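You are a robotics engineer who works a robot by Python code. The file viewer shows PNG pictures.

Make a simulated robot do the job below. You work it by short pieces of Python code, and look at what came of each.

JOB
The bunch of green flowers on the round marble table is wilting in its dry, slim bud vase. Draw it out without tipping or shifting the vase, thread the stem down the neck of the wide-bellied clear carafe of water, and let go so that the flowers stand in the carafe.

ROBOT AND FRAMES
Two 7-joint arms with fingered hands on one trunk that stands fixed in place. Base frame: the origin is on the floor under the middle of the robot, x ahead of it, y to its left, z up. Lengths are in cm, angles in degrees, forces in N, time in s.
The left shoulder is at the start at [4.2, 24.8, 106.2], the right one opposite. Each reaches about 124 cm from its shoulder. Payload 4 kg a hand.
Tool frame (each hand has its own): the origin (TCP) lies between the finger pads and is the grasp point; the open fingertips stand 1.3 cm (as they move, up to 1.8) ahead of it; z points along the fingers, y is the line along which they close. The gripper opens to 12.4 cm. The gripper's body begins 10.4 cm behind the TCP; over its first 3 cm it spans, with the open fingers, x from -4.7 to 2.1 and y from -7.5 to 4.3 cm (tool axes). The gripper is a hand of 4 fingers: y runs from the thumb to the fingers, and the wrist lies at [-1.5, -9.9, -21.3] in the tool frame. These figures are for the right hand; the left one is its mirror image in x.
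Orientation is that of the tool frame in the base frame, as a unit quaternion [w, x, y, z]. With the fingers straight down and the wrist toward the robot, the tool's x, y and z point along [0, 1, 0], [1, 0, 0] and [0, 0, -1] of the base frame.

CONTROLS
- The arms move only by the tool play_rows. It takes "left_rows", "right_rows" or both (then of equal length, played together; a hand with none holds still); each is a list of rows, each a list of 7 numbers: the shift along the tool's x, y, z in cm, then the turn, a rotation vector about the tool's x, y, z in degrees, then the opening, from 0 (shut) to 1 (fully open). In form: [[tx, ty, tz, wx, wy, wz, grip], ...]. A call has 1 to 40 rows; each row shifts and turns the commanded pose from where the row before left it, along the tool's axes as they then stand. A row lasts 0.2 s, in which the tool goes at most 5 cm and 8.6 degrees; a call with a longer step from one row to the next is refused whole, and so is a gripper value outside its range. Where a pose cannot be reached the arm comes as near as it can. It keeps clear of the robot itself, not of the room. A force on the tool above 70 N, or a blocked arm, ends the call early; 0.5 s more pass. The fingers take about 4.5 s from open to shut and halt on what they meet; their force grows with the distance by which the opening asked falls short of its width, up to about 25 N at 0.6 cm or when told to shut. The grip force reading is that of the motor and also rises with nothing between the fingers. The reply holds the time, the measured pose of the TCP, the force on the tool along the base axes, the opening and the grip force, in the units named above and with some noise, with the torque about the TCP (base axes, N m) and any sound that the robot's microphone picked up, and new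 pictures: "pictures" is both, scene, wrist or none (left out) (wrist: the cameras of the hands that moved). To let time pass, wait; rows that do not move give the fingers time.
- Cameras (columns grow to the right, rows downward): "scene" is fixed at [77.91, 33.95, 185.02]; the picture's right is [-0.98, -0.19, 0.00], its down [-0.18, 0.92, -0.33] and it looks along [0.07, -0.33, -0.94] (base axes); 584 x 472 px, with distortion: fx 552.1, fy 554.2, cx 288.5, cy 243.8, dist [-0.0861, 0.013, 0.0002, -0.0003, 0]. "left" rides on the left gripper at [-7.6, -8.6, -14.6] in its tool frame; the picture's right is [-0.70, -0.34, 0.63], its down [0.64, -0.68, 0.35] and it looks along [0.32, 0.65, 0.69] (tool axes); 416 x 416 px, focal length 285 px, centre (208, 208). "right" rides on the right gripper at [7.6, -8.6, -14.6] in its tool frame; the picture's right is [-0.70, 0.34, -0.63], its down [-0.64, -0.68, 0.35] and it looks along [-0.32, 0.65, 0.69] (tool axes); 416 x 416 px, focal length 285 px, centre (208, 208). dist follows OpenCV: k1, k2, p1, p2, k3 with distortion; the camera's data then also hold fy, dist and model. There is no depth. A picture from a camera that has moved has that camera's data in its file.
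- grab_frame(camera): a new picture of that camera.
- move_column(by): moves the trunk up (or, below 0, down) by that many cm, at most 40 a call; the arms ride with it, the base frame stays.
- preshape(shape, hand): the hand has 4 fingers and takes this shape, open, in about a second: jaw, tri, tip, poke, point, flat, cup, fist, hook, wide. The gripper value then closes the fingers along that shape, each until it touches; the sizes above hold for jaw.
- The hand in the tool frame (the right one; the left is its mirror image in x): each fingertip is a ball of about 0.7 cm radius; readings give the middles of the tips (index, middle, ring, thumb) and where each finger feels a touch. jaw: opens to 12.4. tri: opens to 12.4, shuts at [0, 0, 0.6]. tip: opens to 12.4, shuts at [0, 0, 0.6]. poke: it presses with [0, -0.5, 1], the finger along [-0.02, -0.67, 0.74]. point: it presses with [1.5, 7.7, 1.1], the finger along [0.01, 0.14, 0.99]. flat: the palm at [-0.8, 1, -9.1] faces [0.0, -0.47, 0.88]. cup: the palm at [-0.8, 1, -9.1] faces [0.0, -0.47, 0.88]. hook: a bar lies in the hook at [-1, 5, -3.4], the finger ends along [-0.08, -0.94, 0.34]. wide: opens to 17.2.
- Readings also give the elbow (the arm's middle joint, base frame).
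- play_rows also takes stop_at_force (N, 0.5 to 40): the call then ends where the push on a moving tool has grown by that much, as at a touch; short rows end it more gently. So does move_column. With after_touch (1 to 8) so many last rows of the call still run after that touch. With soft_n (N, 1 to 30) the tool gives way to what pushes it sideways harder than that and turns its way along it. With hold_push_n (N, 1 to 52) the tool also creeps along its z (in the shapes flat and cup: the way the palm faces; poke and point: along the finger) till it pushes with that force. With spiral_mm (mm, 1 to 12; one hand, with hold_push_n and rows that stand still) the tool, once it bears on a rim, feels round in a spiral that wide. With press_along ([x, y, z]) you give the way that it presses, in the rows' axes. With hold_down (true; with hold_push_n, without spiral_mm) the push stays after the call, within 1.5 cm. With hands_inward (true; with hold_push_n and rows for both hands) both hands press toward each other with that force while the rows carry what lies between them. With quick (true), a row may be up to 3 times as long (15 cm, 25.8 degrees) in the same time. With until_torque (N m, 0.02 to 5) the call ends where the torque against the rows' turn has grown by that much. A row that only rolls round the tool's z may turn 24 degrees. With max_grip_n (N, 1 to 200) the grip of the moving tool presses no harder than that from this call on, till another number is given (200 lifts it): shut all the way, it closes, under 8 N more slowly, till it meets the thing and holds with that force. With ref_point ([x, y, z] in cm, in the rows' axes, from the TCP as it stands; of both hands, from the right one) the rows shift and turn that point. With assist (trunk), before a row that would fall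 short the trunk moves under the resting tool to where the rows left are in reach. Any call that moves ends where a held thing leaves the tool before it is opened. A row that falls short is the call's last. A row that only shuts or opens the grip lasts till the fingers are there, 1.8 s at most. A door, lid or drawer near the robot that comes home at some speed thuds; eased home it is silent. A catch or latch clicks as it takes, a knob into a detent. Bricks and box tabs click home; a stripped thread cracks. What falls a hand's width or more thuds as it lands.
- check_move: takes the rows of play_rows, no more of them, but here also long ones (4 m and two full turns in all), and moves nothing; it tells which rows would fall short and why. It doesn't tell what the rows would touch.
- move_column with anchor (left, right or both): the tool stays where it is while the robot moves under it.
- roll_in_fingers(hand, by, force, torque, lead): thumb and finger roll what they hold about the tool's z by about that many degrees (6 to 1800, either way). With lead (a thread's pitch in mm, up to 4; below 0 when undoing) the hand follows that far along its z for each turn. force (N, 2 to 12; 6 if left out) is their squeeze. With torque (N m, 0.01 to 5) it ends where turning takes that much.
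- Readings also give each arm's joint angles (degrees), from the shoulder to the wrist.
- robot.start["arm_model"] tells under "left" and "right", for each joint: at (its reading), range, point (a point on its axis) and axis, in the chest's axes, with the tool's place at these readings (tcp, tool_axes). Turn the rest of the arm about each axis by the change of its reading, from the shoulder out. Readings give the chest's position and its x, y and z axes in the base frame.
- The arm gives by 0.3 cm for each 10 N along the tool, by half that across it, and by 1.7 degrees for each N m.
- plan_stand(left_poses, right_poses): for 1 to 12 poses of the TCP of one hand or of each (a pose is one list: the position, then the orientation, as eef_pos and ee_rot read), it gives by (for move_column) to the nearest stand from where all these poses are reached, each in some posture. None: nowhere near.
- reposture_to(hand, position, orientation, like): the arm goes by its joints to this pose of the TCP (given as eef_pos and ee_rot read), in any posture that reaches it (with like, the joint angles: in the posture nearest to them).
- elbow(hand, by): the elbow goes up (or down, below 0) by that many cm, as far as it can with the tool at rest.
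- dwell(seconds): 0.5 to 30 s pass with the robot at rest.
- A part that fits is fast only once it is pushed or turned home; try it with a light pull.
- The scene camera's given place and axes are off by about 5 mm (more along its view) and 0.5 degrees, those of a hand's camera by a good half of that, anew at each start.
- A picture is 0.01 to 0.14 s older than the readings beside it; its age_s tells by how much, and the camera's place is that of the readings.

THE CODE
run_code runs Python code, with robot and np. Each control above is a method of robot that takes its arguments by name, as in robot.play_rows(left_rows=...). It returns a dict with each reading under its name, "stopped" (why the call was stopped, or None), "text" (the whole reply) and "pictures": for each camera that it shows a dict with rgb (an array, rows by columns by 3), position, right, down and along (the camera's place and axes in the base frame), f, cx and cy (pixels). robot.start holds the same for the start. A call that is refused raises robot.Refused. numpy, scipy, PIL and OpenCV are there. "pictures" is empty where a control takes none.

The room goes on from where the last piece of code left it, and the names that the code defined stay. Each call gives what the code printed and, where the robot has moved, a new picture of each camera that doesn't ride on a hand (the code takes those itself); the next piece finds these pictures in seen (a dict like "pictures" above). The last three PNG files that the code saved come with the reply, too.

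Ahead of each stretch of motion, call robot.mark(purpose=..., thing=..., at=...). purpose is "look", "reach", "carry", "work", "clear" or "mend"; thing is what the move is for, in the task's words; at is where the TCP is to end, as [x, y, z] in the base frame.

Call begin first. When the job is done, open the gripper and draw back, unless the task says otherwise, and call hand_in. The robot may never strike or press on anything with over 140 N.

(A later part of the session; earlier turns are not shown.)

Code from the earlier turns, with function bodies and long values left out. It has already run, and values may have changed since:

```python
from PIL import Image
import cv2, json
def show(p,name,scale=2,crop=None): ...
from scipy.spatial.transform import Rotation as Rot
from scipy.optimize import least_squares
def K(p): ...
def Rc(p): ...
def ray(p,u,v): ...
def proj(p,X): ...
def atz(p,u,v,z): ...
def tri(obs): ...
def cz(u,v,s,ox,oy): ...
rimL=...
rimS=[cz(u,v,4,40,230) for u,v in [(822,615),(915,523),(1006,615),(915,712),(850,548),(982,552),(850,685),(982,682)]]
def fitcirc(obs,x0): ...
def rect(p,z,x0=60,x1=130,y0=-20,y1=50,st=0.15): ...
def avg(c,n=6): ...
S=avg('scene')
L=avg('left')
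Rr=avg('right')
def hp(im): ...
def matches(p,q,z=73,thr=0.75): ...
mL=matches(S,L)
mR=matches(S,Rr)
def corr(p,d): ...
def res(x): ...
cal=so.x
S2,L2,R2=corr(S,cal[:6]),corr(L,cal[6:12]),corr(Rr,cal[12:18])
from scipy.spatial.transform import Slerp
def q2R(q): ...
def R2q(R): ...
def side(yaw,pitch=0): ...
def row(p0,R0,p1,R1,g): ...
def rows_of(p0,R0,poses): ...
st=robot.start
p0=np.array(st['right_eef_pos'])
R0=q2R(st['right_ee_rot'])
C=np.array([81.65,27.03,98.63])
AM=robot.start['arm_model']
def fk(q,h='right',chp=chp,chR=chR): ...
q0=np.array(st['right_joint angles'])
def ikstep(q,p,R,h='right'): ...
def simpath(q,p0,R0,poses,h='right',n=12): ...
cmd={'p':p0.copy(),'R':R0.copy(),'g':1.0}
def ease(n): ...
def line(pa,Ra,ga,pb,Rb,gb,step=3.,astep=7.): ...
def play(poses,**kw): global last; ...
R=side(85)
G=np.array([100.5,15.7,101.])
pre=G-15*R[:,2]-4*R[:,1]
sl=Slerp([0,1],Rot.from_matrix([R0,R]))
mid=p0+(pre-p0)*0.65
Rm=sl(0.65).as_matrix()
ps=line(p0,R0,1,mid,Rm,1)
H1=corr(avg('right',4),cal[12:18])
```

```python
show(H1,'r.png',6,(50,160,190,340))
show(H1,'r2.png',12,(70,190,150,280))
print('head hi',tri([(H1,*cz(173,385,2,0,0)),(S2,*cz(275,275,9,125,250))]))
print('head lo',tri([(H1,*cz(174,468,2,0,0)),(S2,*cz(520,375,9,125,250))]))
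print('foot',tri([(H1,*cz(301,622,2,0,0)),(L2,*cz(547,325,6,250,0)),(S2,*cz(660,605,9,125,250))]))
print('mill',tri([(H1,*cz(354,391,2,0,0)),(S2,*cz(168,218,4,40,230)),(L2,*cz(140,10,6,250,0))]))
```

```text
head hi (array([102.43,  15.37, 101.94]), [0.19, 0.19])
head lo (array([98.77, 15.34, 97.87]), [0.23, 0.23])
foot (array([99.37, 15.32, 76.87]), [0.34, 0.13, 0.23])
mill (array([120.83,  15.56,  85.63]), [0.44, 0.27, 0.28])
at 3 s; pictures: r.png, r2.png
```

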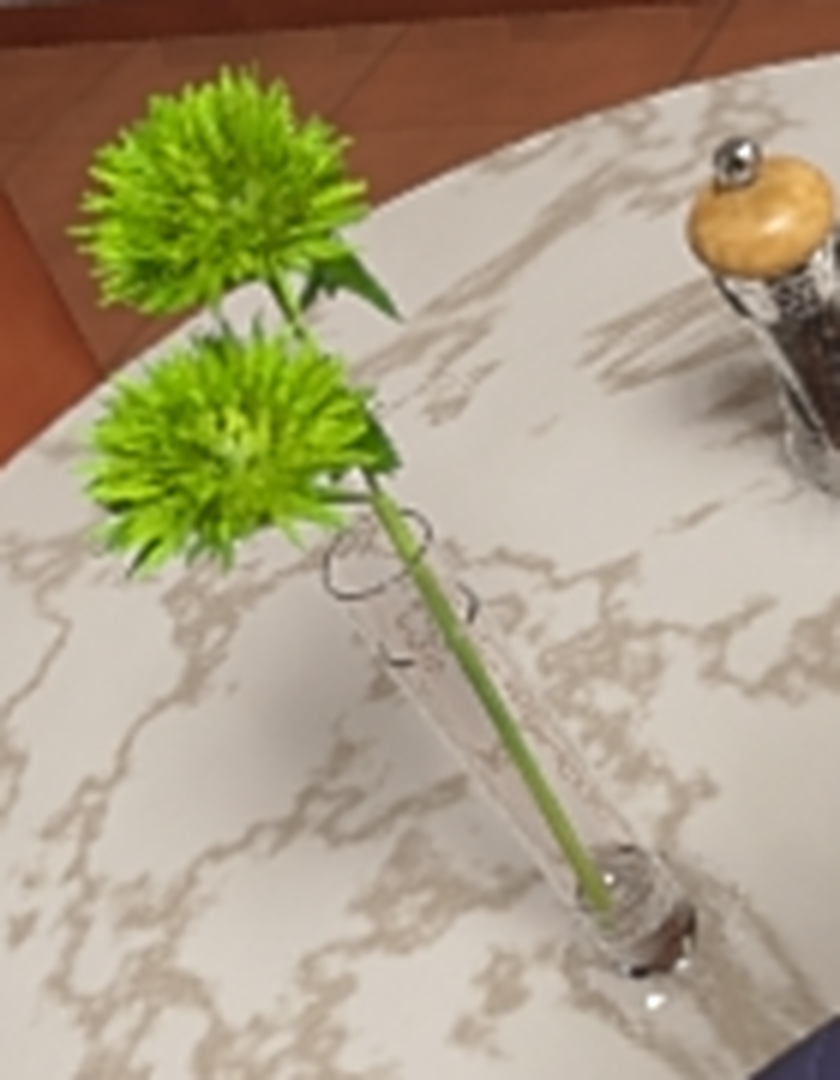

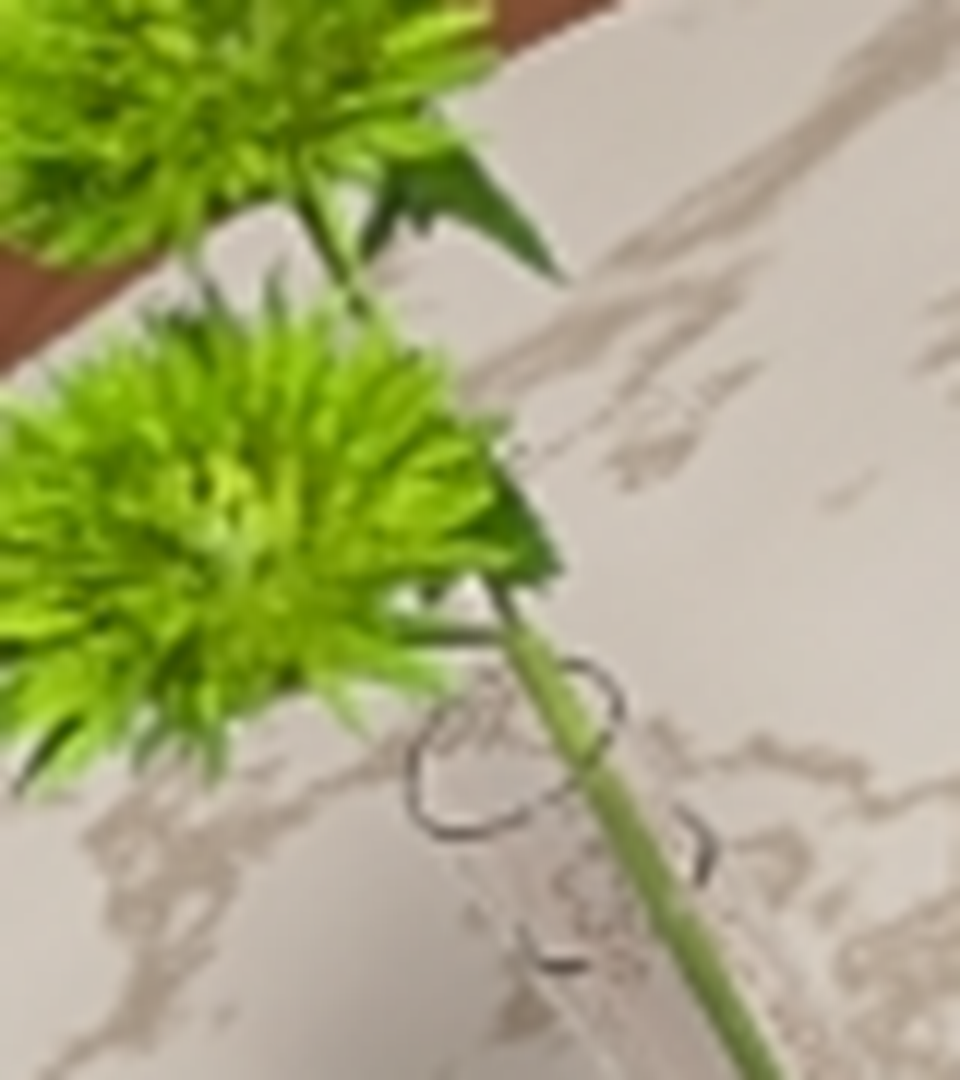

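```python
H1raw=avg('right',6)
RV=[(Rr,mR),(H1raw,matches(S,H1raw,73.5,0.7))];print(len(RV[1][1]))
def calib():
    global cal,S2,L2
    def res(x):
        s=corr(S,x[0:6]);l=corr(L,x[6:12]);z=x[18];out=[]
        for q,ms in [(l,mL)]+[(corr(p,x[12:18]),m) for p,m in RV]:
            if not len(ms): continue
            X=np.array([atz(s,*a,z) for a,b,_ in ms]);out+=list(((proj(q,X)-np.array([b for a,b,_ in ms]))/0.3).ravel())
        out+=list(x[:6]/[.5,.5,.8,.5,.5,.5])+list(x[6:18]/.3)
        return np.array(out)
    so=least_squares(res,cal,loss='soft_l1');cal=so.x;print(cal,np.std(so.fun));print('sd',np.sqrt(np.diag(np.linalg.inv(so.jac.T@so.jac))))
    S2,L2=corr(S,cal[:6]),corr(L,cal[6:12])
calib();H1=corr(H1raw,cal[12:18])
print('rim',fitcirc([(L2,rimL),(S2,rimS)],[80,25,95,4]))
foot,e=tri([(H1,*cz(603,905,6,50,160)),(L2,*cz(607,535,10,280,0)),(S2,*cz(660,605,9,125,250))]);print('foot',foot,e)
def plane(p,a,b):
    o,r1=ray(p,*a);_,r2=ray(p,*b);n=np.cross(r1,r2);n/=np.linalg.norm(n);return n,n@o
def line2(pls,z):
    A=np.array([n[:2] for n,d in pls]);b=np.array([d-n[2]*z for n,d in pls]);return np.r_[np.linalg.lstsq(A,b,rcond=None)[0],z]
pls=[plane(H1,cz(520,645,12,70,190),cz(603,905,6,50,160)),plane(L2,cz(343,5,10,280,0),cz(600,520,10,280,0))]
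for z in (77,90,91,92,93,94,95,96,98,100): X=line2(pls,z);print(X,(proj(H1,X)[0]+.5-[70,190])*12)
vax=[plane(H1,cz(515,748,12,70,190),cz(640,915,6,50,160)),plane(L2,cz(375,50,10,280,0),cz(630,640,10,280,0))]
for z in (75,90,91,92): X=line2(vax,z);print('vase',X,(proj(H1,X)[0]+.5-[70,190])*12)
for z in (77,78,79,80):print('water',atz(L2,*cz(603,797,6,250,0),z))
for z in (92,93,94,95):print('neck',atz(L2,*cz(400,460,6,250,0),z),atz(S2,*cz(858,628,4,40,230),z),atz(S2,*cz(978,628,4,40,230),z))
for u,v in[(467,75),(450,45),(420,28),(440,120),(380,152),(290,175)]: print('chair',[atz(S2,u,v,z) for z in (60,70,80)])
```

```text
68
[ 0.11 -0.42 -0.34 -0.26  0.41 -0.49  0.29 -0.17 -0.04  0.18  0.36  0.08
  0.23  0.16  0.05 -0.14  0.1   0.09 73.44] 0.5971203742848887
sd [0.31 0.36 0.42 0.19 0.14 0.08 0.26 0.26 0.21 0.1  0.14 0.12 0.19 0.17
 0.17 0.06 0.09 0.1  0.32]
rim (array([81.67, 26.63, 98.56,  3.61]), np.float64(0.06291648324608125))
foot [99.23 14.88 76.97] [0.16, 0.02, 0.17]
[99.36 14.82 77.  ] [ 966.6  1450.61]
[100.81  14.85  90.  ] [617.69 820.88]
[100.92  14.86  91.  ] [586.05 763.77]
[101.03  14.86  92.  ] [553.59 705.19]
[101.14  14.86  93.  ] [520.28 645.07]
[101.25  14.87  94.  ] [486.08 583.35]
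[101.36  14.87  95.  ] [450.97 519.97]
[101.48  14.87  96.  ] [414.89 454.86]
[101.7   14.88  98.  ] [339.7  319.15]
[101.92  14.88 100.  ] [260.17 175.61]
vase [100.21  14.87  75.  ] [1037.4  1466.05]
vase [100.25  14.89  90.  ] [593.53 855.64]
vase [100.26  14.89  91.  ] [557.  805.4]
vase [100.26  14.89  92.  ] [519.38 753.67]
water [81.39 26.28 77.  ]
water [80.67 26.51 78.  ]
water [79.95 26.74 79.  ]
water [79.23 26.97 80.  ]
neck [83.09 26.26 92.  ] [84.12 26.98 92.  ] [79.26 25.98 92.  ]
neck [82.01 26.59 93.  ] [84.05 27.05 93.  ] [79.25 26.06 93.  ]
neck [80.94 26.92 94.  ] [83.99 27.12 94.  ] [79.23 26.14 94.  ]
neck [79.86 27.25 95.  ] [83.92 27.19 95.  ] [79.22 26.22 95.  ]
chair [array([ 47.07, -67.8 ,  60.  ]), array([ 49.53, -59.72,  70.  ]), array([ 51.98, -51.63,  80.  ])]
chair [array([ 52.66, -76.96,  60.  ]), array([ 54.67, -68.14,  70.  ]), array([ 56.68, -59.33,  80.  ])]
chair [array([ 61.7 , -81.01,  60.  ]), array([ 62.99, -71.87,  70.  ]), array([ 64.28, -62.73,  80.  ])]
chair [array([ 53.06, -51.74,  60.  ]), array([ 55.03, -44.94,  70.  ]), array([ 57.01, -38.13,  80.  ])]
chair [array([ 67.39, -38.84,  60.  ]), array([ 68.23, -33.06,  70.  ]), array([ 69.06, -27.29,  80.  ])]
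chair [array([ 88.76, -27.62,  60.  ]), array([ 87.89, -22.74,  70.  ]), array([ 87.02, -17.86,  80.  ])]
at 3 s; pictures: none, as the robot has not moved
```

```python
print('model check');simpath(q0,p0,R0,[(mid,Rm,1)])
qn=np.array(last['right_joint angles']);print(qn)
def swivel(q,dz):
    P,Rq,pts=fk(q);zt=pts[3][2]+dz;q=q.copy()
    for k in range(300):
        z=fk(q)[2][3][2]
        if abs(z-zt)<0.4:break
        J=np.zeros((6,7));g=np.zeros(7)
        for i in range(7):
            d=q.copy();d[i]+=.05;P2,Rb,pp=fk(d);Pa,Ra,_=fk(q);J[:,i]=np.r_[P2-Pa,30*Rot.from_matrix(Rb@Ra.T).as_rotvec()]/.05;g[i]=pp[3][2]-z
        n=np.linalg.svd(J)[2][-1];n*=np.sign(n@g)*np.sign(zt-z);q=ikstep(q+n*0.7,P,Rq)
    return q
G=np.array([101.2,14.9,94.]);C=np.array([81.67,26.63,98.56])
for dz in (0,10):
  qs=swivel(qn,dz)
  for yaw,pit in [(85,20),(100,10),(100,25),(110,15)]:
    R=side(yaw,pit);print(dz,yaw,pit)
    pre=G-9*side(yaw)[:,2]-2*R[:,1]+[0,0,1]
    simpath(qs,mid,Rm,[(pre,R,.8),(G,R,.4),(G+[0,0,24],R,0),(np.r_[C[:2],118],R,0),(np.r_[C[:2],101],R,0)],n=8)
```

```text
model check
   [  75.   33.  -43.   92. -112.   56. -112.] elbow [ 47. -51.  91.] wrist [ 79. -24. 115.]
[  75.9   33.5  -43.6   92.6 -110.9   56.2 -110.9]
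0 85 20
   [  70.   19.  -45.   75. -115.   39. -114.] elbow [ 49. -39.  85.] wrist [ 87. -13. 101.]
   [  73.   10.  -48.   66. -118.   36. -115.] elbow [ 52. -31.  86.] wrist [ 90.  -5. 100.]
   [  89.    8.  -45.   62. -116.   48. -109.] elbow [ 56. -29. 100.] wrist [ 90.  -5. 124.]
   [  84.    7.  -49.   91. -137.   59.  -78.] elbow [ 55. -29.  95.] wrist [ 70.   7. 124.]
   [  72.   10.  -54.   95. -146.   50.  -78.] elbow [ 51. -31.  85.] wrist [ 70.   7. 107.]
0 100 10
   [  71.   11.  -35.   57.  -82.   47. -152.] elbow [ 51. -33.  85.] wrist [ 95. -17.  97.]
   [  73.    4.  -37.   52.  -85.   43. -152.] elbow [ 52. -27.  86.] wrist [95. -8. 96.]
   [  89.    5.  -39.   50.  -88.   48. -137.] elbow [ 56. -27. 100.] wrist [ 95.  -8. 120.]
   [  83.   10.  -50.   86. -114.   42.  -95.] elbow [ 55. -31.  94.] wrist [ 76.   4. 120.]
   [  71.   12.  -54.   88. -116.   33. -100.] elbow [ 51. -33.  84.] wrist [ 76.   4. 103.]
0 100 25
   [  76.   13.  -43.   58.  -92.   51. -147.] elbow [ 52. -35.  89.] wrist [ 94. -16. 103.]
   [  78.    7.  -45.   53.  -95.   47. -146.] elbow [ 54. -28.  90.] wrist [ 95.  -6. 102.]
   [  95.    4.  -44.   47.  -94.   56. -137.] elbow [ 56. -26. 105.] wrist [ 95.  -6. 126.]
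   [  89.    9.  -52.   83. -113.   54. -100.] elbow [ 56. -30. 100.] wrist [ 75.   5. 126.]
   [  77.   12.  -57.   87. -119.   46. -102.] elbow [ 53. -33.  89.] wrist [ 75.   5. 109.]
0 110 15
   [  79.    6.  -35.   39.  -76.   61. -167.] elbow [ 54. -28.  92.] wrist [100. -17.  99.]
   [  79.    1.  -37.   39.  -78.   55. -166.] elbow [ 54. -24.  91.] wrist [99. -8. 98.]
   [  95.    0.  -37.   34.  -79.   60. -154.] elbow [ 56. -23. 106.] wrist [ 99.  -8. 122.]
   [  85.    8.  -49.   78.  -96.   48. -115.] elbow [ 55. -29.  96.] wrist [ 80.   4. 122.]
   [  73.   10.  -52.   81.  -98.   41. -123.] elbow [ 52. -31.  86.] wrist [ 80.   4. 105.]
10 85 20
   [  82.   26.  -67.   75. -106.   26. -106.] elbow [ 51. -44.  93.] wrist [ 87. -13. 101.]
   [  83.   16.  -68.   66. -108.   25. -105.] elbow [ 53. -36.  94.] wrist [ 90.  -5. 100.]
   [  98.   14.  -64.   62. -102.   38. -104.] elbow [ 55. -34. 107.] wrist [ 90.  -5. 124.]
   [  97.   15.  -67.   91. -131.   47.  -65.] elbow [ 55. -35. 106.] wrist [ 70.   7. 124.]
   [  84.   17.  -71.   95. -145.   42.  -60.] elbow [ 54. -37.  95.] wrist [ 70.   7. 107.]
10 100 10
   [  76.   16.  -50.   57.  -67.   40. -155.] elbow [ 52. -37.  89.] wrist [ 95. -17.  97.]
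   [  77.    9.  -52.   52.  -69.   36. -155.] elbow [ 53. -30.  89.] wrist [95. -8. 96.]
   [  94.    9.  -55.   50.  -71.   41. -139.] elbow [ 56. -30. 104.] wrist [ 95.  -8. 120.]
   [  98.   18.  -73.   86. -104.   25.  -84.] elbow [ 55. -37. 107.] wrist [ 76.   4. 120.]
   [  87.   19.  -76.   88. -116.   17.  -82.] elbow [ 54. -38.  96.] wrist [ 76.   4. 103.]
10 100 25
   [  82.   18.  -59.   58.  -77.   42. -148.] elbow [ 53. -38.  94.] wrist [ 94. -16. 103.]
   [  84.   11.  -61.   53.  -79.   39. -146.] elbow [ 54. -32.  94.] wrist [ 95.  -6. 102.]
   [ 100.    8.  -60.   47.  -78.   49. -138.] elbow [ 56. -29. 109.] wrist [ 95.  -6. 126.]
   [ 102.   16.  -72.   83. -101.   39.  -94.] elbow [ 55. -35. 110.] wrist [ 75.   5. 126.]
   [  92.   18.  -77.   87. -112.   31.  -90.] elbow [ 54. -37. 101.] wrist [ 75.   5. 109.]
10 110 15
   [  82.   10.  -49.   39.  -61.   56. -169.] elbow [ 54. -31.  94.] wrist [100. -17.  99.]
   [  82.    4.  -51.   39.  -63.   51. -168.] elbow [ 55. -26.  93.] wrist [99. -8. 98.]
   [  98.    3.  -52.   34.  -64.   56. -155.] elbow [ 56. -25. 108.] wrist [ 99.  -8. 122.]
   [  96.   14.  -66.   78.  -81.   35. -116.] elbow [ 55. -34. 105.] wrist [ 80.   4. 122.]
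   [  84.   16.  -69.   81.  -83.   28. -123.] elbow [ 54. -36.  95.] wrist [ 80.   4. 105.]
at 3 s; pictures: none, as the robot has not moved
```

```python
R=side(100,15);G=np.array([101.2,14.9,94.])
pre=G-9*side(100)[:,2]-1*R[:,1]+[0,0,0.5]
ps=line(cmd['p'],cmd['R'],1,pre,R,1,step=2.5,astep=6)
t=robot.check_move(right_rows=rows_of(cmd['p'],cmd['R'],ps))['text'];print(t)
if t.startswith('every'):
    robot.mark(purpose='reach',thing='the stem of the green flowers',at=G.tolist())
    r=play(ps)
    H2raw=avg('right',6);H2=corr(H2raw,cal[12:18]);show(H2,'r.png',2);show(H2,'r2.png',6,(0,150,180,340))
```

```text
every row is in reach
right fingertips at the last pose, as now bent (base frame): [[108.3, 7.7, 95.4], [108.4, 7.3, 93.7], [108.7, 6.4, 92.2], [94.8, 4.7, 94.7]]
clock: 6.0
right_eef_pos: [101.73, 5.91, 94.8]
right_ee_rot: [-0.467, 0.51, 0.607, 0.391]
right_force: [-0.2, 0.7, 0.7]
right_moment: [0.04, 0.0, 0.01]
right_grip_width: 12.37
right_grip_force: 0.2
right_shape: jaw
right_fingertips: [[0.79, 6.92, 0.49], [-0.94, 6.87, 0.54], [-2.59, 7.03, -0.01], [-0.01, -6.88, 0.05]]
right_joint angles: [73.0, 11.8, -37.0, 56.6, -85.5, 48.6, -150.8]
right_elbow: [51.75, -33.2, 86.48]
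right joints allow a turn about the tool's z of: [90.0, -10.0]
trunk travel left (down, up): [-22.5, 25.2]
chest position: [0.71, 0.42, 106.73]
chest axes: [[0.9875, -0.0003, -0.1574], [-0.0001, 1.0, -0.0029], [0.1574, 0.0029, 0.9875]]
cmd [101.78   5.86  94.5 ] rot err [0.02 0.07 0.09]
at 6 s; pictures: scene, r.png, r2.png
```

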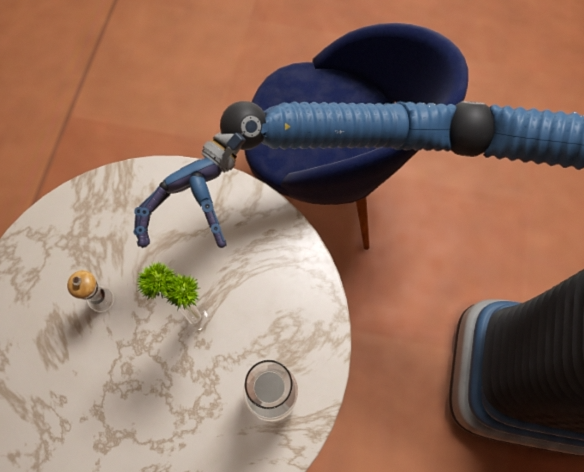

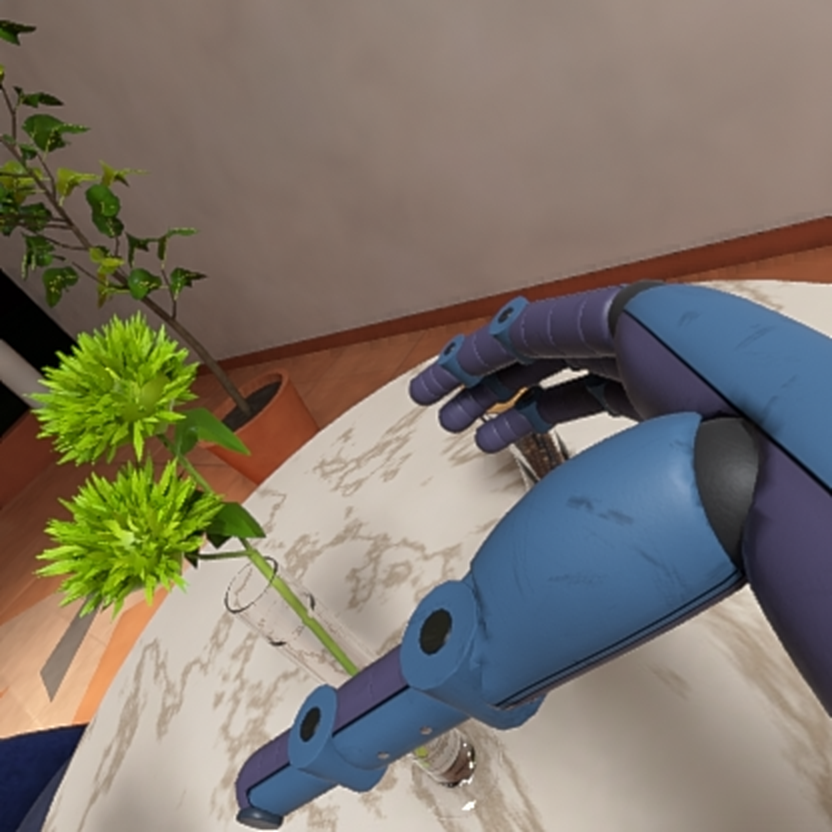

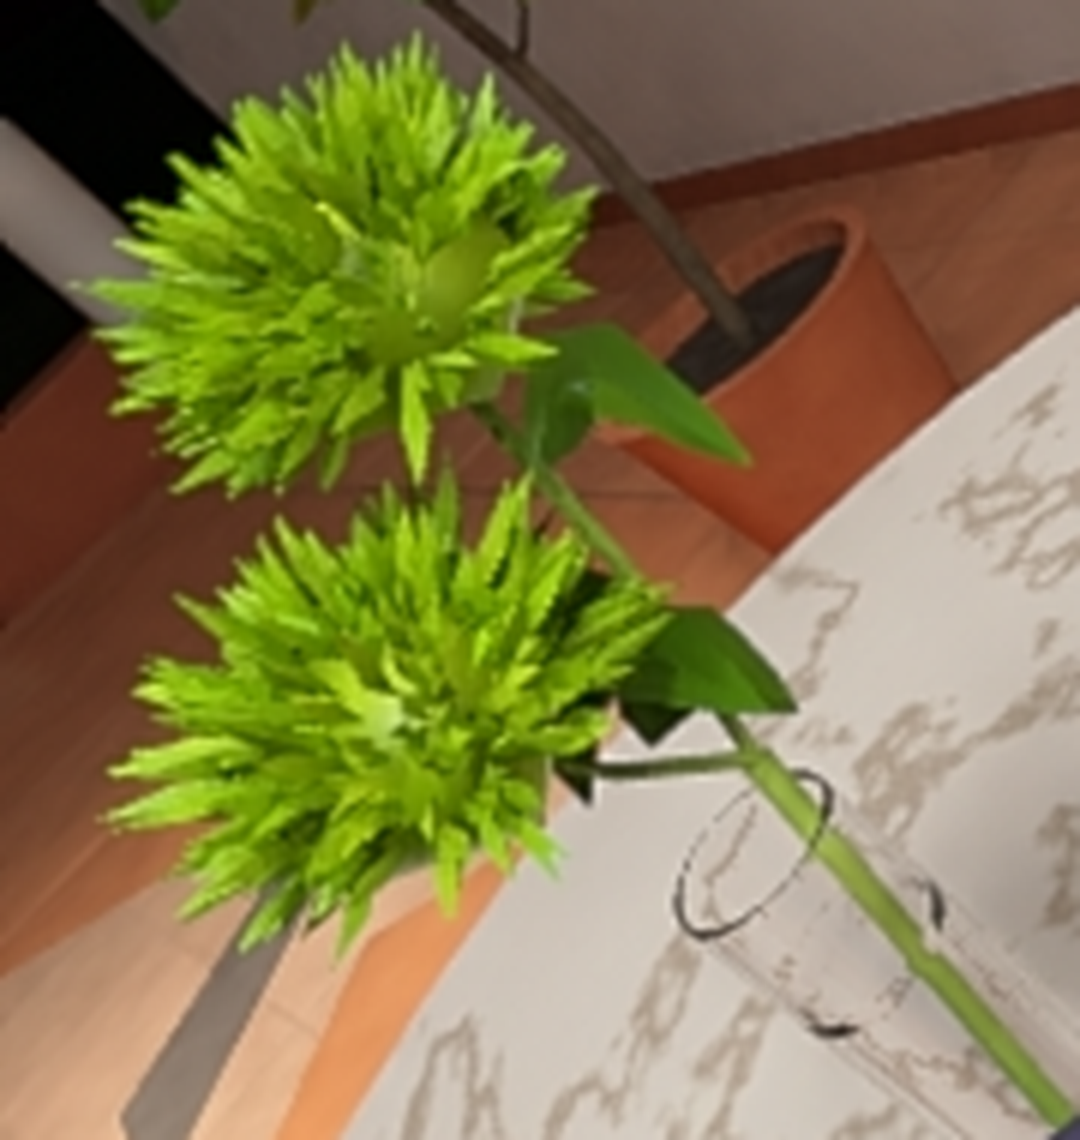

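```python
m2=matches(S,H2raw,73.5,0.7);print(len(m2));RV.append((H2raw,m2));calib()
H1=corr(H1raw,cal[12:18]);H2=corr(H2raw,cal[12:18])
h1=lambda u,v:(H1,*cz(u,v,12,70,190)); h2=lambda u,v:(H2,*cz(u,v,6,0,150))
print('fork',tri([h1(515,638),h2(752,758)]))
print('leaf1 tip',tri([h1(565,283),h2(750,464)]))
print('leaf2 tip',tri([h1(562,572),h2(797,710)]))
print('leaf1 base',tri([h1(350,280),h2(537,468)]))
print('head hi',tri([(H1,*cz(222,195,6,50,160)),h2(350,275),(S2,*cz(280,275,9,125,250))]))
print('head lo',tri([(H1,*cz(225,445,6,50,160)),h2(385,705),(S2,*cz(515,375,9,125,250))]))
v1=[h1(u,v)[1:] for u,v in[(412,770),(425,820),(470,835),(520,820),(600,752),(620,705),(590,665),(435,715)]]
v2=[h2(u,v)[1:] for u,v in[(680,900),(688,928),(708,935),(745,918),(790,875),(826,815),(826,785),(803,775),(700,850)]]
print('vase rim',fitcirc([(H1,v1),(H2,v2)],[100,15,92,1.2]))
pls=[plane(H1,cz(520,645,12,70,190),cz(603,905,6,50,160)),plane(L2,cz(343,5,10,280,0),cz(600,520,10,280,0)),plane(H2,cz(762,770,6,0,150),cz(1060,1112,6,0,150))]
for z in (77,92,93,94,99): X=line2(pls,z);print(X,[round(n@X-d,2) for n,d in pls])
br=[plane(H1,h1(500,637)[1:],h1(410,632)[1:]),plane(H2,h2(740,760)[1:],h2(610,772)[1:])]
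for z in (93,94,95): print('branch',line2(br,z))
print('rim',fitcirc([(L2,rimL),(S2,rimS)],[80,25,95,4]))
def front(p,y=14.9,x0=93,x1=109,z0=88,z1=107,st=0.02):
    xs=np.arange(x0,x1,st);zs=np.arange(z1,z0,-st);X,Z=np.meshgrid(xs,zs)
    uv=proj(p,np.c_[X.ravel(),np.full(X.size,y),Z.ravel()]).reshape(X.shape+(2,)).astype(np.float32)
    im=cv2.remap(np.asarray(p['rgb']).astype(np.uint8),uv[...,0],uv[...,1],cv2.INTER_CUBIC)
    for x in range(int(np.ceil(x0)),int(x1)):
        cv2.putText(im,str(x),(int((x-x0)/st)-10,12),0,.4,(255,255,255))
        for z in range(int(z0)+1,int(z1)): cv2.circle(im,(int((x-x0)/st),int((z1-z)/st)),1,(0,0,255),-1)
    for z in range(int(z0)+1,int(z1)): cv2.putText(im,str(z),(2,int((z1-z)/st)+4),0,.4,(255,255,255))
    return im
Image.fromarray(np.hstack([front(H1),front(H2)])).save('f.png')
```

```text
39
[-0.01 -0.4  -0.24 -0.19  0.36 -0.54  0.35 -0.34  0.08  0.15  0.35  0.03
  0.39  0.05  0.24 -0.16  0.08  0.02 73.32] 0.8033593000368303
sd [0.26 0.28 0.19 0.13 0.12 0.07 0.2  0.21 0.19 0.09 0.14 0.1  0.14 0.12
 0.1  0.03 0.08 0.05 0.16]
fork (array([101.33,  14.73,  93.12]), [0.02, 0.02])
leaf1 tip (array([103.96,  13.66,  96.55]), [0.01, 0.01])
leaf2 tip (array([102.25,  14.53,  93.18]), [0.07, 0.07])
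leaf1 base (array([102.13,  14.49,  98.39]), [0.04, 0.04])
head hi (array([102.47,  14.83, 101.66]), [0.13, 0.08, 0.07])
head lo (array([98.92, 14.85, 97.6 ]), [0.12, 0.08, 0.06])
vase rim (array([100.39,  14.68,  92.24,   1.33]), np.float64(0.05585715921879062))
[99.67 14.72 77.  ] [np.float64(-0.05), np.float64(0.02), np.float64(0.05)]
[101.25  14.78  92.  ] [np.float64(0.01), np.float64(-0.0), np.float64(-0.01)]
[101.35  14.79  93.  ] [np.float64(0.02), np.float64(-0.01), np.float64(-0.02)]
[101.46  14.79  94.  ] [np.float64(0.02), np.float64(-0.01), np.float64(-0.02)]
[101.98  14.81  99.  ] [np.float64(0.04), np.float64(-0.02), np.float64(-0.04)]
branch [101.4   14.84  93.  ]
branch [100.6   14.66  94.  ]
branch [99.79 14.48 95.  ]
rim (array([81.86, 26.55, 98.48,  3.61]), np.float64(0.060240204994995))
at 6 s; pictures: f.png
```

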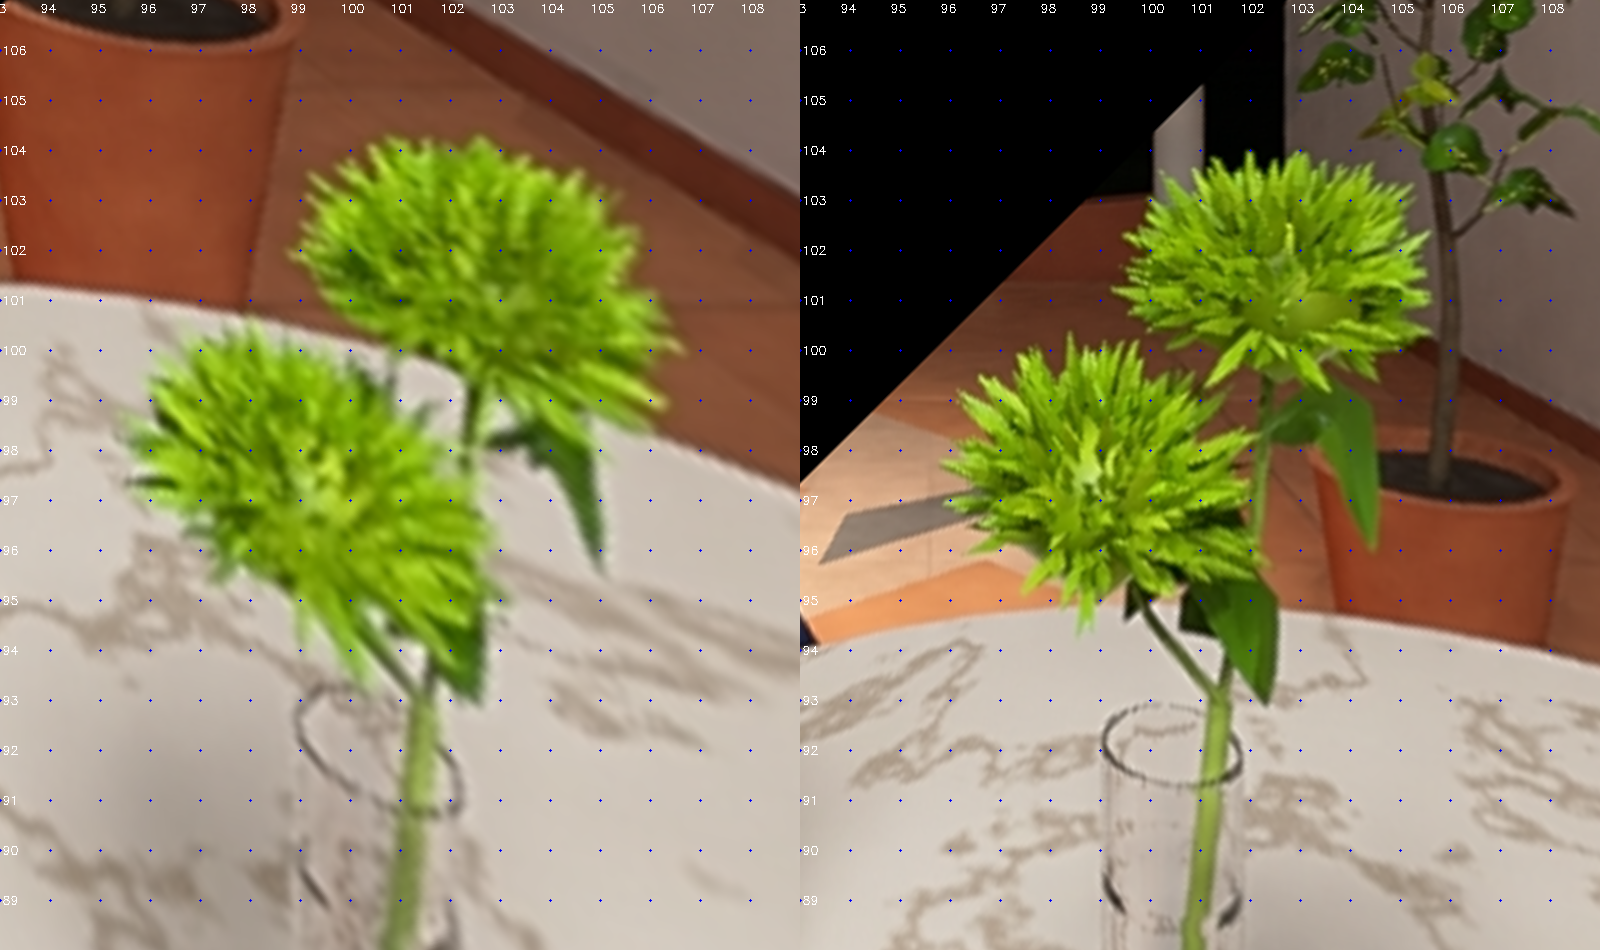

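```python
HI=np.array([102.47,14.82,101.6]);LO=np.array([98.92,14.85,97.6]);FORK=np.array([101.35,14.77,93.1]);FOOT=np.array([99.64,14.72,76.7]);VR=np.array([100.39,14.70,92.24])
C=np.array([81.86,26.55,98.48])
def roty(a): return Rot.from_rotvec([0,np.radians(a),0]).as_matrix()
Rg=roty(6)@side(92,30)
G=HI+[-0.25,0,0]-0.8*Rg[:,2]
def bez(pts,Ra,Rb,ga,gb,step=2.5,astep=6,rs=lambda s:s):
    from math import comb
    pts=np.array(pts,float);n=len(pts)-1;t=np.linspace(0,1,400)
    c=sum(comb(n,i)*(t**i*(1-t)**(n-i))[:,None]*pts[i] for i in range(n+1))
    s=np.r_[0,np.cumsum(np.linalg.norm(np.diff(c,axis=0),axis=1))];d=s[-1];s/=d
    a=np.degrees(Rot.from_matrix(Ra.T@Rb).magnitude());m=1
    while np.diff(np.r_[0,ease(m)]).max()*max(d/step,a/astep)>1:m+=1
    sl=Slerp([0,1],Rot.from_matrix([Ra,Rb]))
    return [(np.array([np.interp(e,s,c[:,k]) for k in range(3)]),sl(min(rs(e),1)).as_matrix(),float(np.clip(ga+(gb-ga)*e,0,1))) for e in ease(m)]
off=np.array(last['right_eef_pos'])-cmd['p'];print('off',off)
Gc=G-off
ps=bez([cmd['p'],Gc-8*Rg[:,2],Gc-1.0*Rg[:,2]],cmd['R'],Rg,1,0.68,step=1.8)
for p,R_,g in ps:
    th=p+off+R_@[0,-(g*6.2+.7),.6];print(p,round(np.linalg.norm(th-LO),1),round(np.linalg.norm(th-HI),1))
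t=robot.check_move(right_rows=rows_of(cmd['p'],cmd['R'],ps))['text'];print(t)
if t.startswith('every'):
    robot.mark(purpose='reach',thing='the bunch of green flowers',at=G.tolist())
    r=robot.preshape(shape='tri',hand='right');print(r['right_fingertips'])
    r=play(ps)
    H3raw=avg('right',6);H3=corr(H3raw,cal[12:18]);show(H3,'r.png',2.5)
    S3=corr(avg('scene',3),cal[:6]);show(S3,'s.png',6,(90,190,250,350))
```

```text
off [-0.05  0.05  0.3 ]
[101.85   5.94  95.13] 10.5 13.6
[101.98   6.13  96.38] 9.9 12.6
[102.15   6.46  97.93] 9.3 11.5
[102.3    6.91  99.45] 8.9 10.4
[102.45   7.55 100.89] 8.6 9.5
[102.56   8.51 102.15] 8.3 8.5
[102.6    9.88 102.92] 7.7 7.4
[102.55  11.46 102.91] 6.8 6.3
[102.47  12.65 102.48] 5.9 5.6
[102.42  13.22 102.19] 5.5 5.3
every row is in reach
right fingertips at the last pose, as now bent (base frame): [[109.2, 14.2, 102.2], [109.0, 13.4, 100.7], [109.0, 12.1, 99.5], [95.4, 13.0, 103.1]]
[[0.89, 6.88, 0.5], [-0.94, 6.87, 0.54], [-2.37, -1.07, -6.09], [-0.01, -6.88, 0.05]]
clock: 9.4
right_eef_pos: [102.24, 13.01, 102.38]
right_ee_rot: [-0.393, 0.618, 0.604, 0.314]
right_force: [0.2, 0.0, -0.4]
right_moment: [-0.02, -0.03, 0.01]
right_grip_width: 8.49
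right_grip_force: 0.1
right_shape: tri
right_fingertips: [[0.91, 4.75, 0.43], [-0.94, 4.63, 0.51], [-2.2, -0.99, -6.82], [-0.01, -4.79, 0.82]]
right_joint angles: [85.8, 9.7, -49.7, 57.0, -103.7, 52.3, -124.8]
right_elbow: [54.91, -30.8, 96.89]
right joints allow a turn about the tool's z of: [70.0, -30.0]
trunk travel left (down, up): [-22.5, 25.2]
chest position: [0.75, 0.3, 106.62]
chest axes: [[0.9874, -0.0006, -0.1585], [0.0001, 1.0, -0.0033], [0.1585, 0.0033, 0.9874]]
cmd [102.42  13.22 102.19] rot err [ 0.25 -0.01 -0.01]
at 9 s; pictures: scene, r.png, s.png
```

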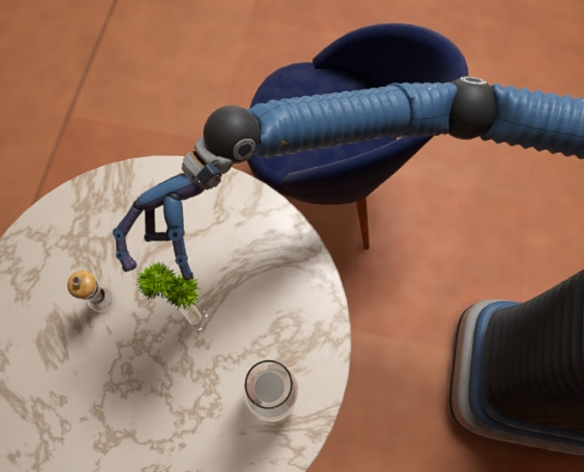

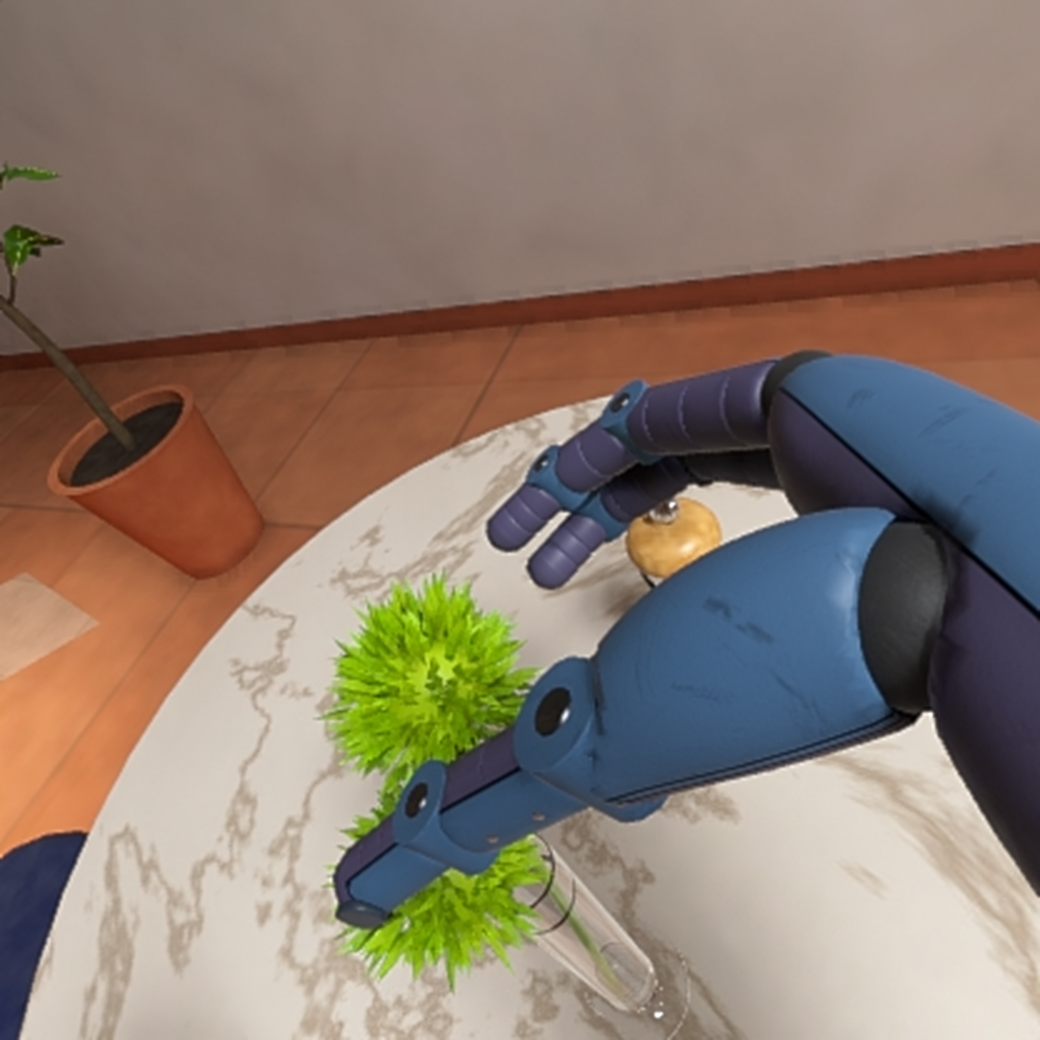

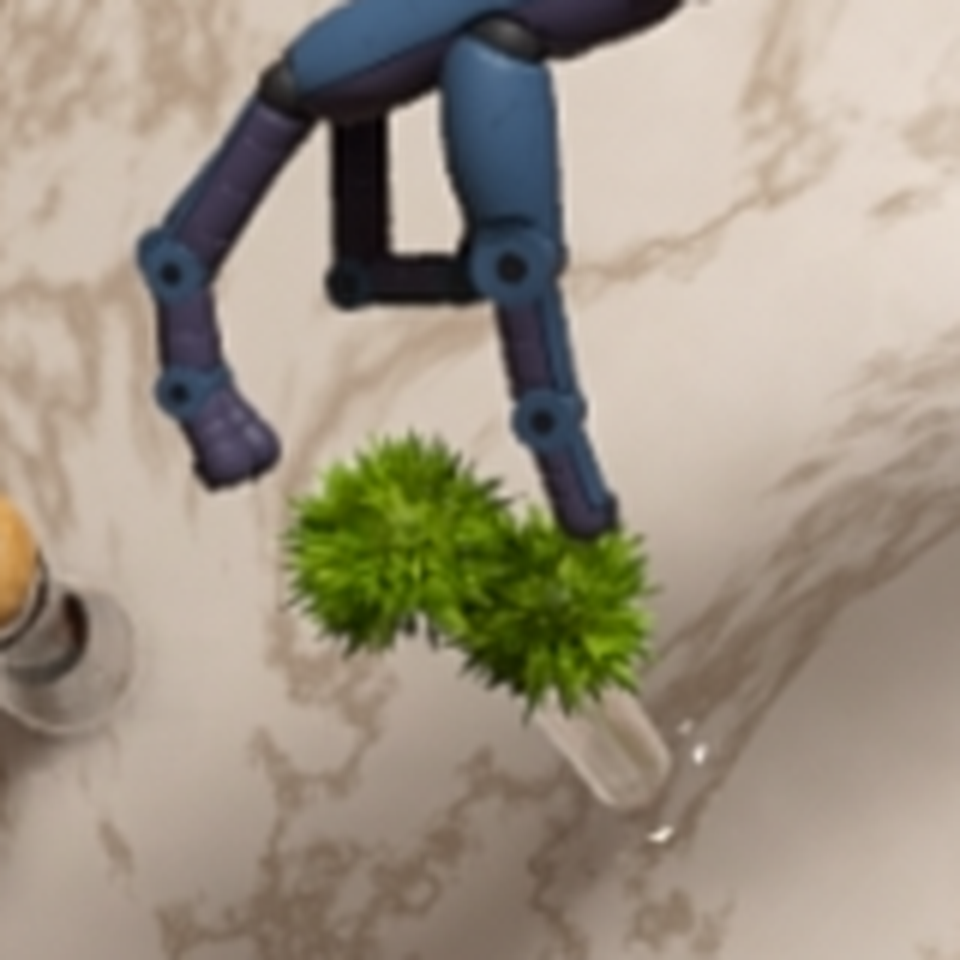

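```python
def pose(r=None):
    r=r or last;return np.array(r['right_eef_pos']),q2R(r['right_ee_rot'])
def tips(r=None):
    r=r or last;p,R=pose(r);return p+np.array(r['right_fingertips'])@R.T
def over(p,name,balls,scale,crop):
    im=Image.fromarray(np.asarray(p['rgb']).astype(np.uint8)).crop(crop);im=np.array(im.resize((int(im.width*scale),int(im.height*scale)),Image.LANCZOS))
    for X,r in balls:
        X=np.array(X);d=X-p['position'];d/=np.linalg.norm(d);a=np.cross(d,[.3,.2,1]);a/=np.linalg.norm(a);b=np.cross(d,a);t=np.linspace(0,6.2832,40)[:,None]
        if r<0: a=np.array([1,0,0]);b=np.array([0,1,0])
        uv=(proj(p,X+abs(r)*(np.cos(t)*a+np.sin(t)*b))+.5-crop[:2])*scale
        cv2.polylines(im,[uv.round().astype(np.int32)],True,(255,0,0),1)
    Image.fromarray(im).save(name)
B=[(t,.7) for t in tips()]+[(HI,2.9),(HI,.1),(LO,2.9),(VR,-1.33),(FOOT,.25)]
over(H3,'r.png',B,5,(110,170,300,416));over(S3,'s.png',B,8,(105,235,225,345))
print(tips())
X,e=tri([(H3,*cz(430,680,2.5,0,0)),(S3,*cz(397,543,6,90,190)),(H2,*cz(350,275,6,0,150))]);print(X,e)
p,R=pose();print('head in tool',R.T@(HI-p),R.T@(X-p))
```

```text
[[106.99  14.02 102.45]
 [106.73  13.16 100.82]
 [101.69   5.97 103.95]
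 [ 97.41  13.53 102.48]]
[102.44  14.78 101.62] [0.14, 0.09, 0.1]
head in tool [0.25 0.38 1.93] [0.24 0.34 1.89]
at 9 s; pictures: r.png, s.png
```

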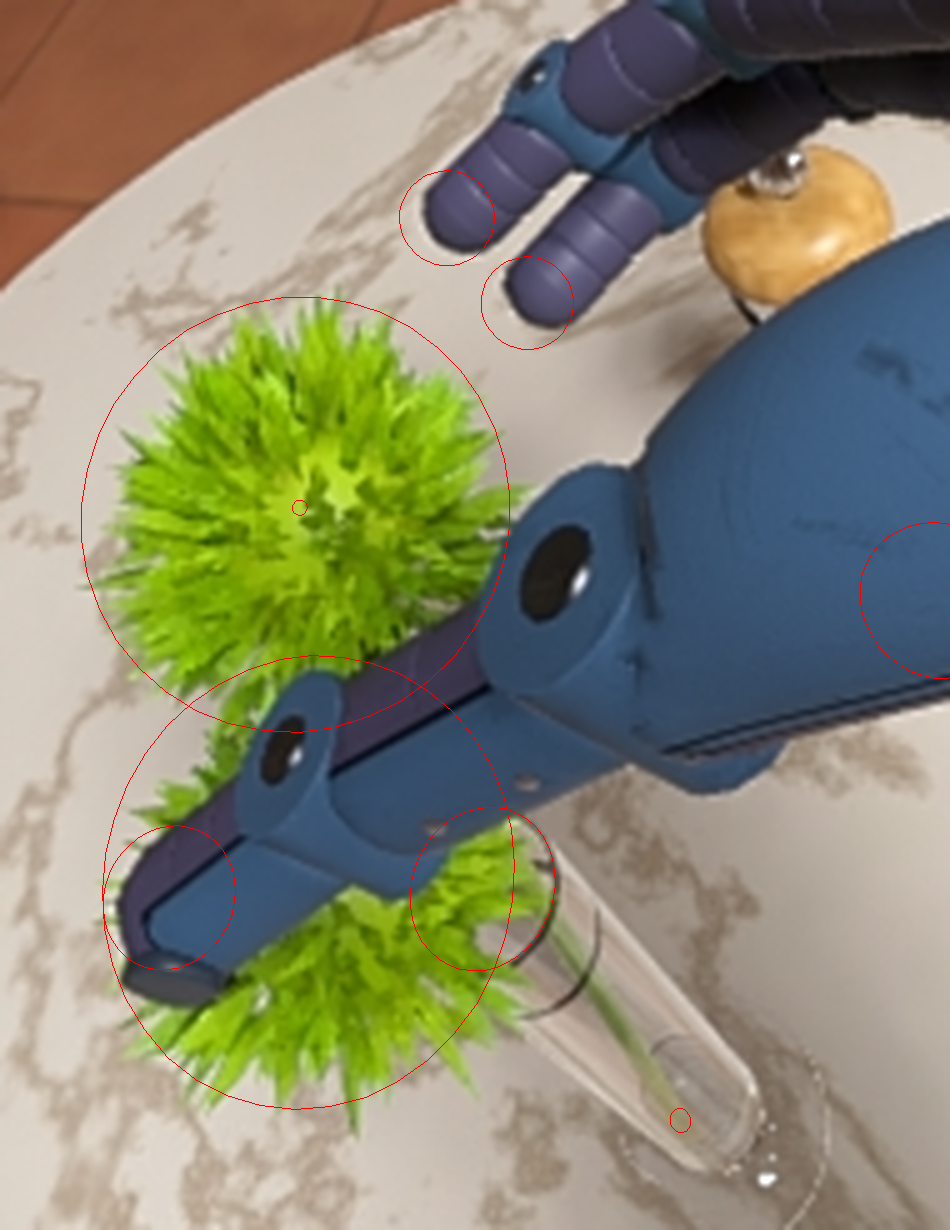

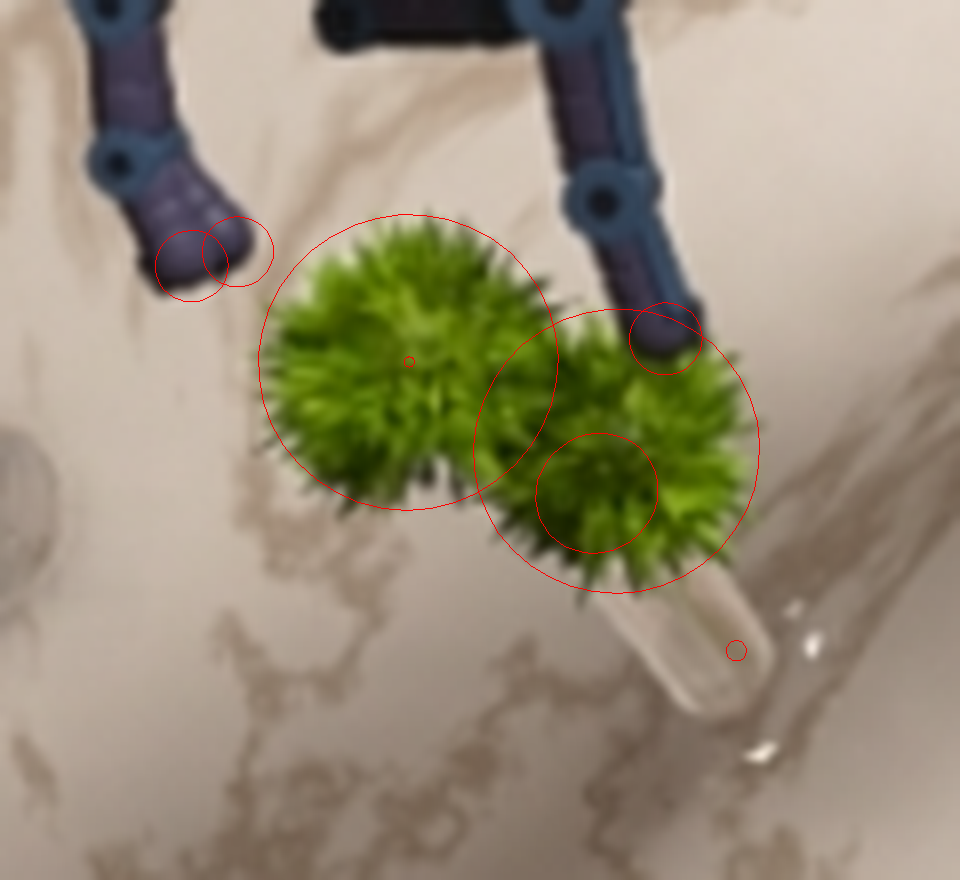

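```python
tgt=cmd['p']+cmd['R']@[0.15,0,1.35]
ps=[(cmd['p']+(tgt-cmd['p'])*s,cmd['R'],g) for s,g in[(.25,.645),(.6,.61),(.88,.575),(1,.54)]]+[(tgt,cmd['R'],g) for g in (.51,.48,.455,.43,.405,.38,.38)]
robot.mark(purpose='reach',thing='the bunch of green flowers',at=tgt.tolist())
r=play(ps,max_grip_n=3)
def look(n=4):
    global Hn,Sn,Ln
    Hn=corr(avg('right',n),cal[12:18]);Sn=corr(avg('scene',n),cal[:6]);Ln=corr(avg('left',n),cal[6:12])
look()
B=[(HI,2.9),(HI,.1),(LO,2.9),(VR,-1.33),(FOOT,.25)]
over(Hn,'r.png',B,5,(110,170,300,416));over(Sn,'s.png',B,8,(105,235,225,345));show(Ln,'l.png',10,(280,0,370,85))
```

```text
clock: 12.9
right_eef_pos: [102.22, 14.23, 101.97]
right_ee_rot: [-0.393, 0.618, 0.605, 0.314]
right_force: [0.4, 0.4, 0.7]
right_mean force: [-0.14, -0.07, 0.09]
right_moment: [-0.03, -0.02, 0.05]
right_grip_width: 4.5
right_grip_force: 1.4
right_shape: tri
right_fingertips: [[0.84, 3.04, 0.46], [-0.91, 3.08, 0.49], [-2.42, -0.95, -7.22], [0.0, -3.05, 0.65]]
right_touch: [[0.59, 2.56, 0.69], [-0.72, 2.55, 0.58], -, [0.09, -1.78, -0.04]]
right_joint angles: [85.7, 8.9, -50.2, 56.6, -104.1, 51.6, -124.4]
right_elbow: [55.25, -30.23, 96.79]
right joints allow a turn about the tool's z of: [70.0, -30.0]
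trunk travel left (down, up): [-22.5, 25.2]
chest position: [0.74, 0.31, 106.62]
chest axes: [[0.9874, -0.0005, -0.1584], [0.0, 1.0, -0.0033], [0.1584, 0.0033, 0.9874]]
cmd [102.32  14.46 101.65] rot err [ 0.29 -0.06 -0.08]
at 13 s; pictures: scene, r.png, s.png, l.png
```

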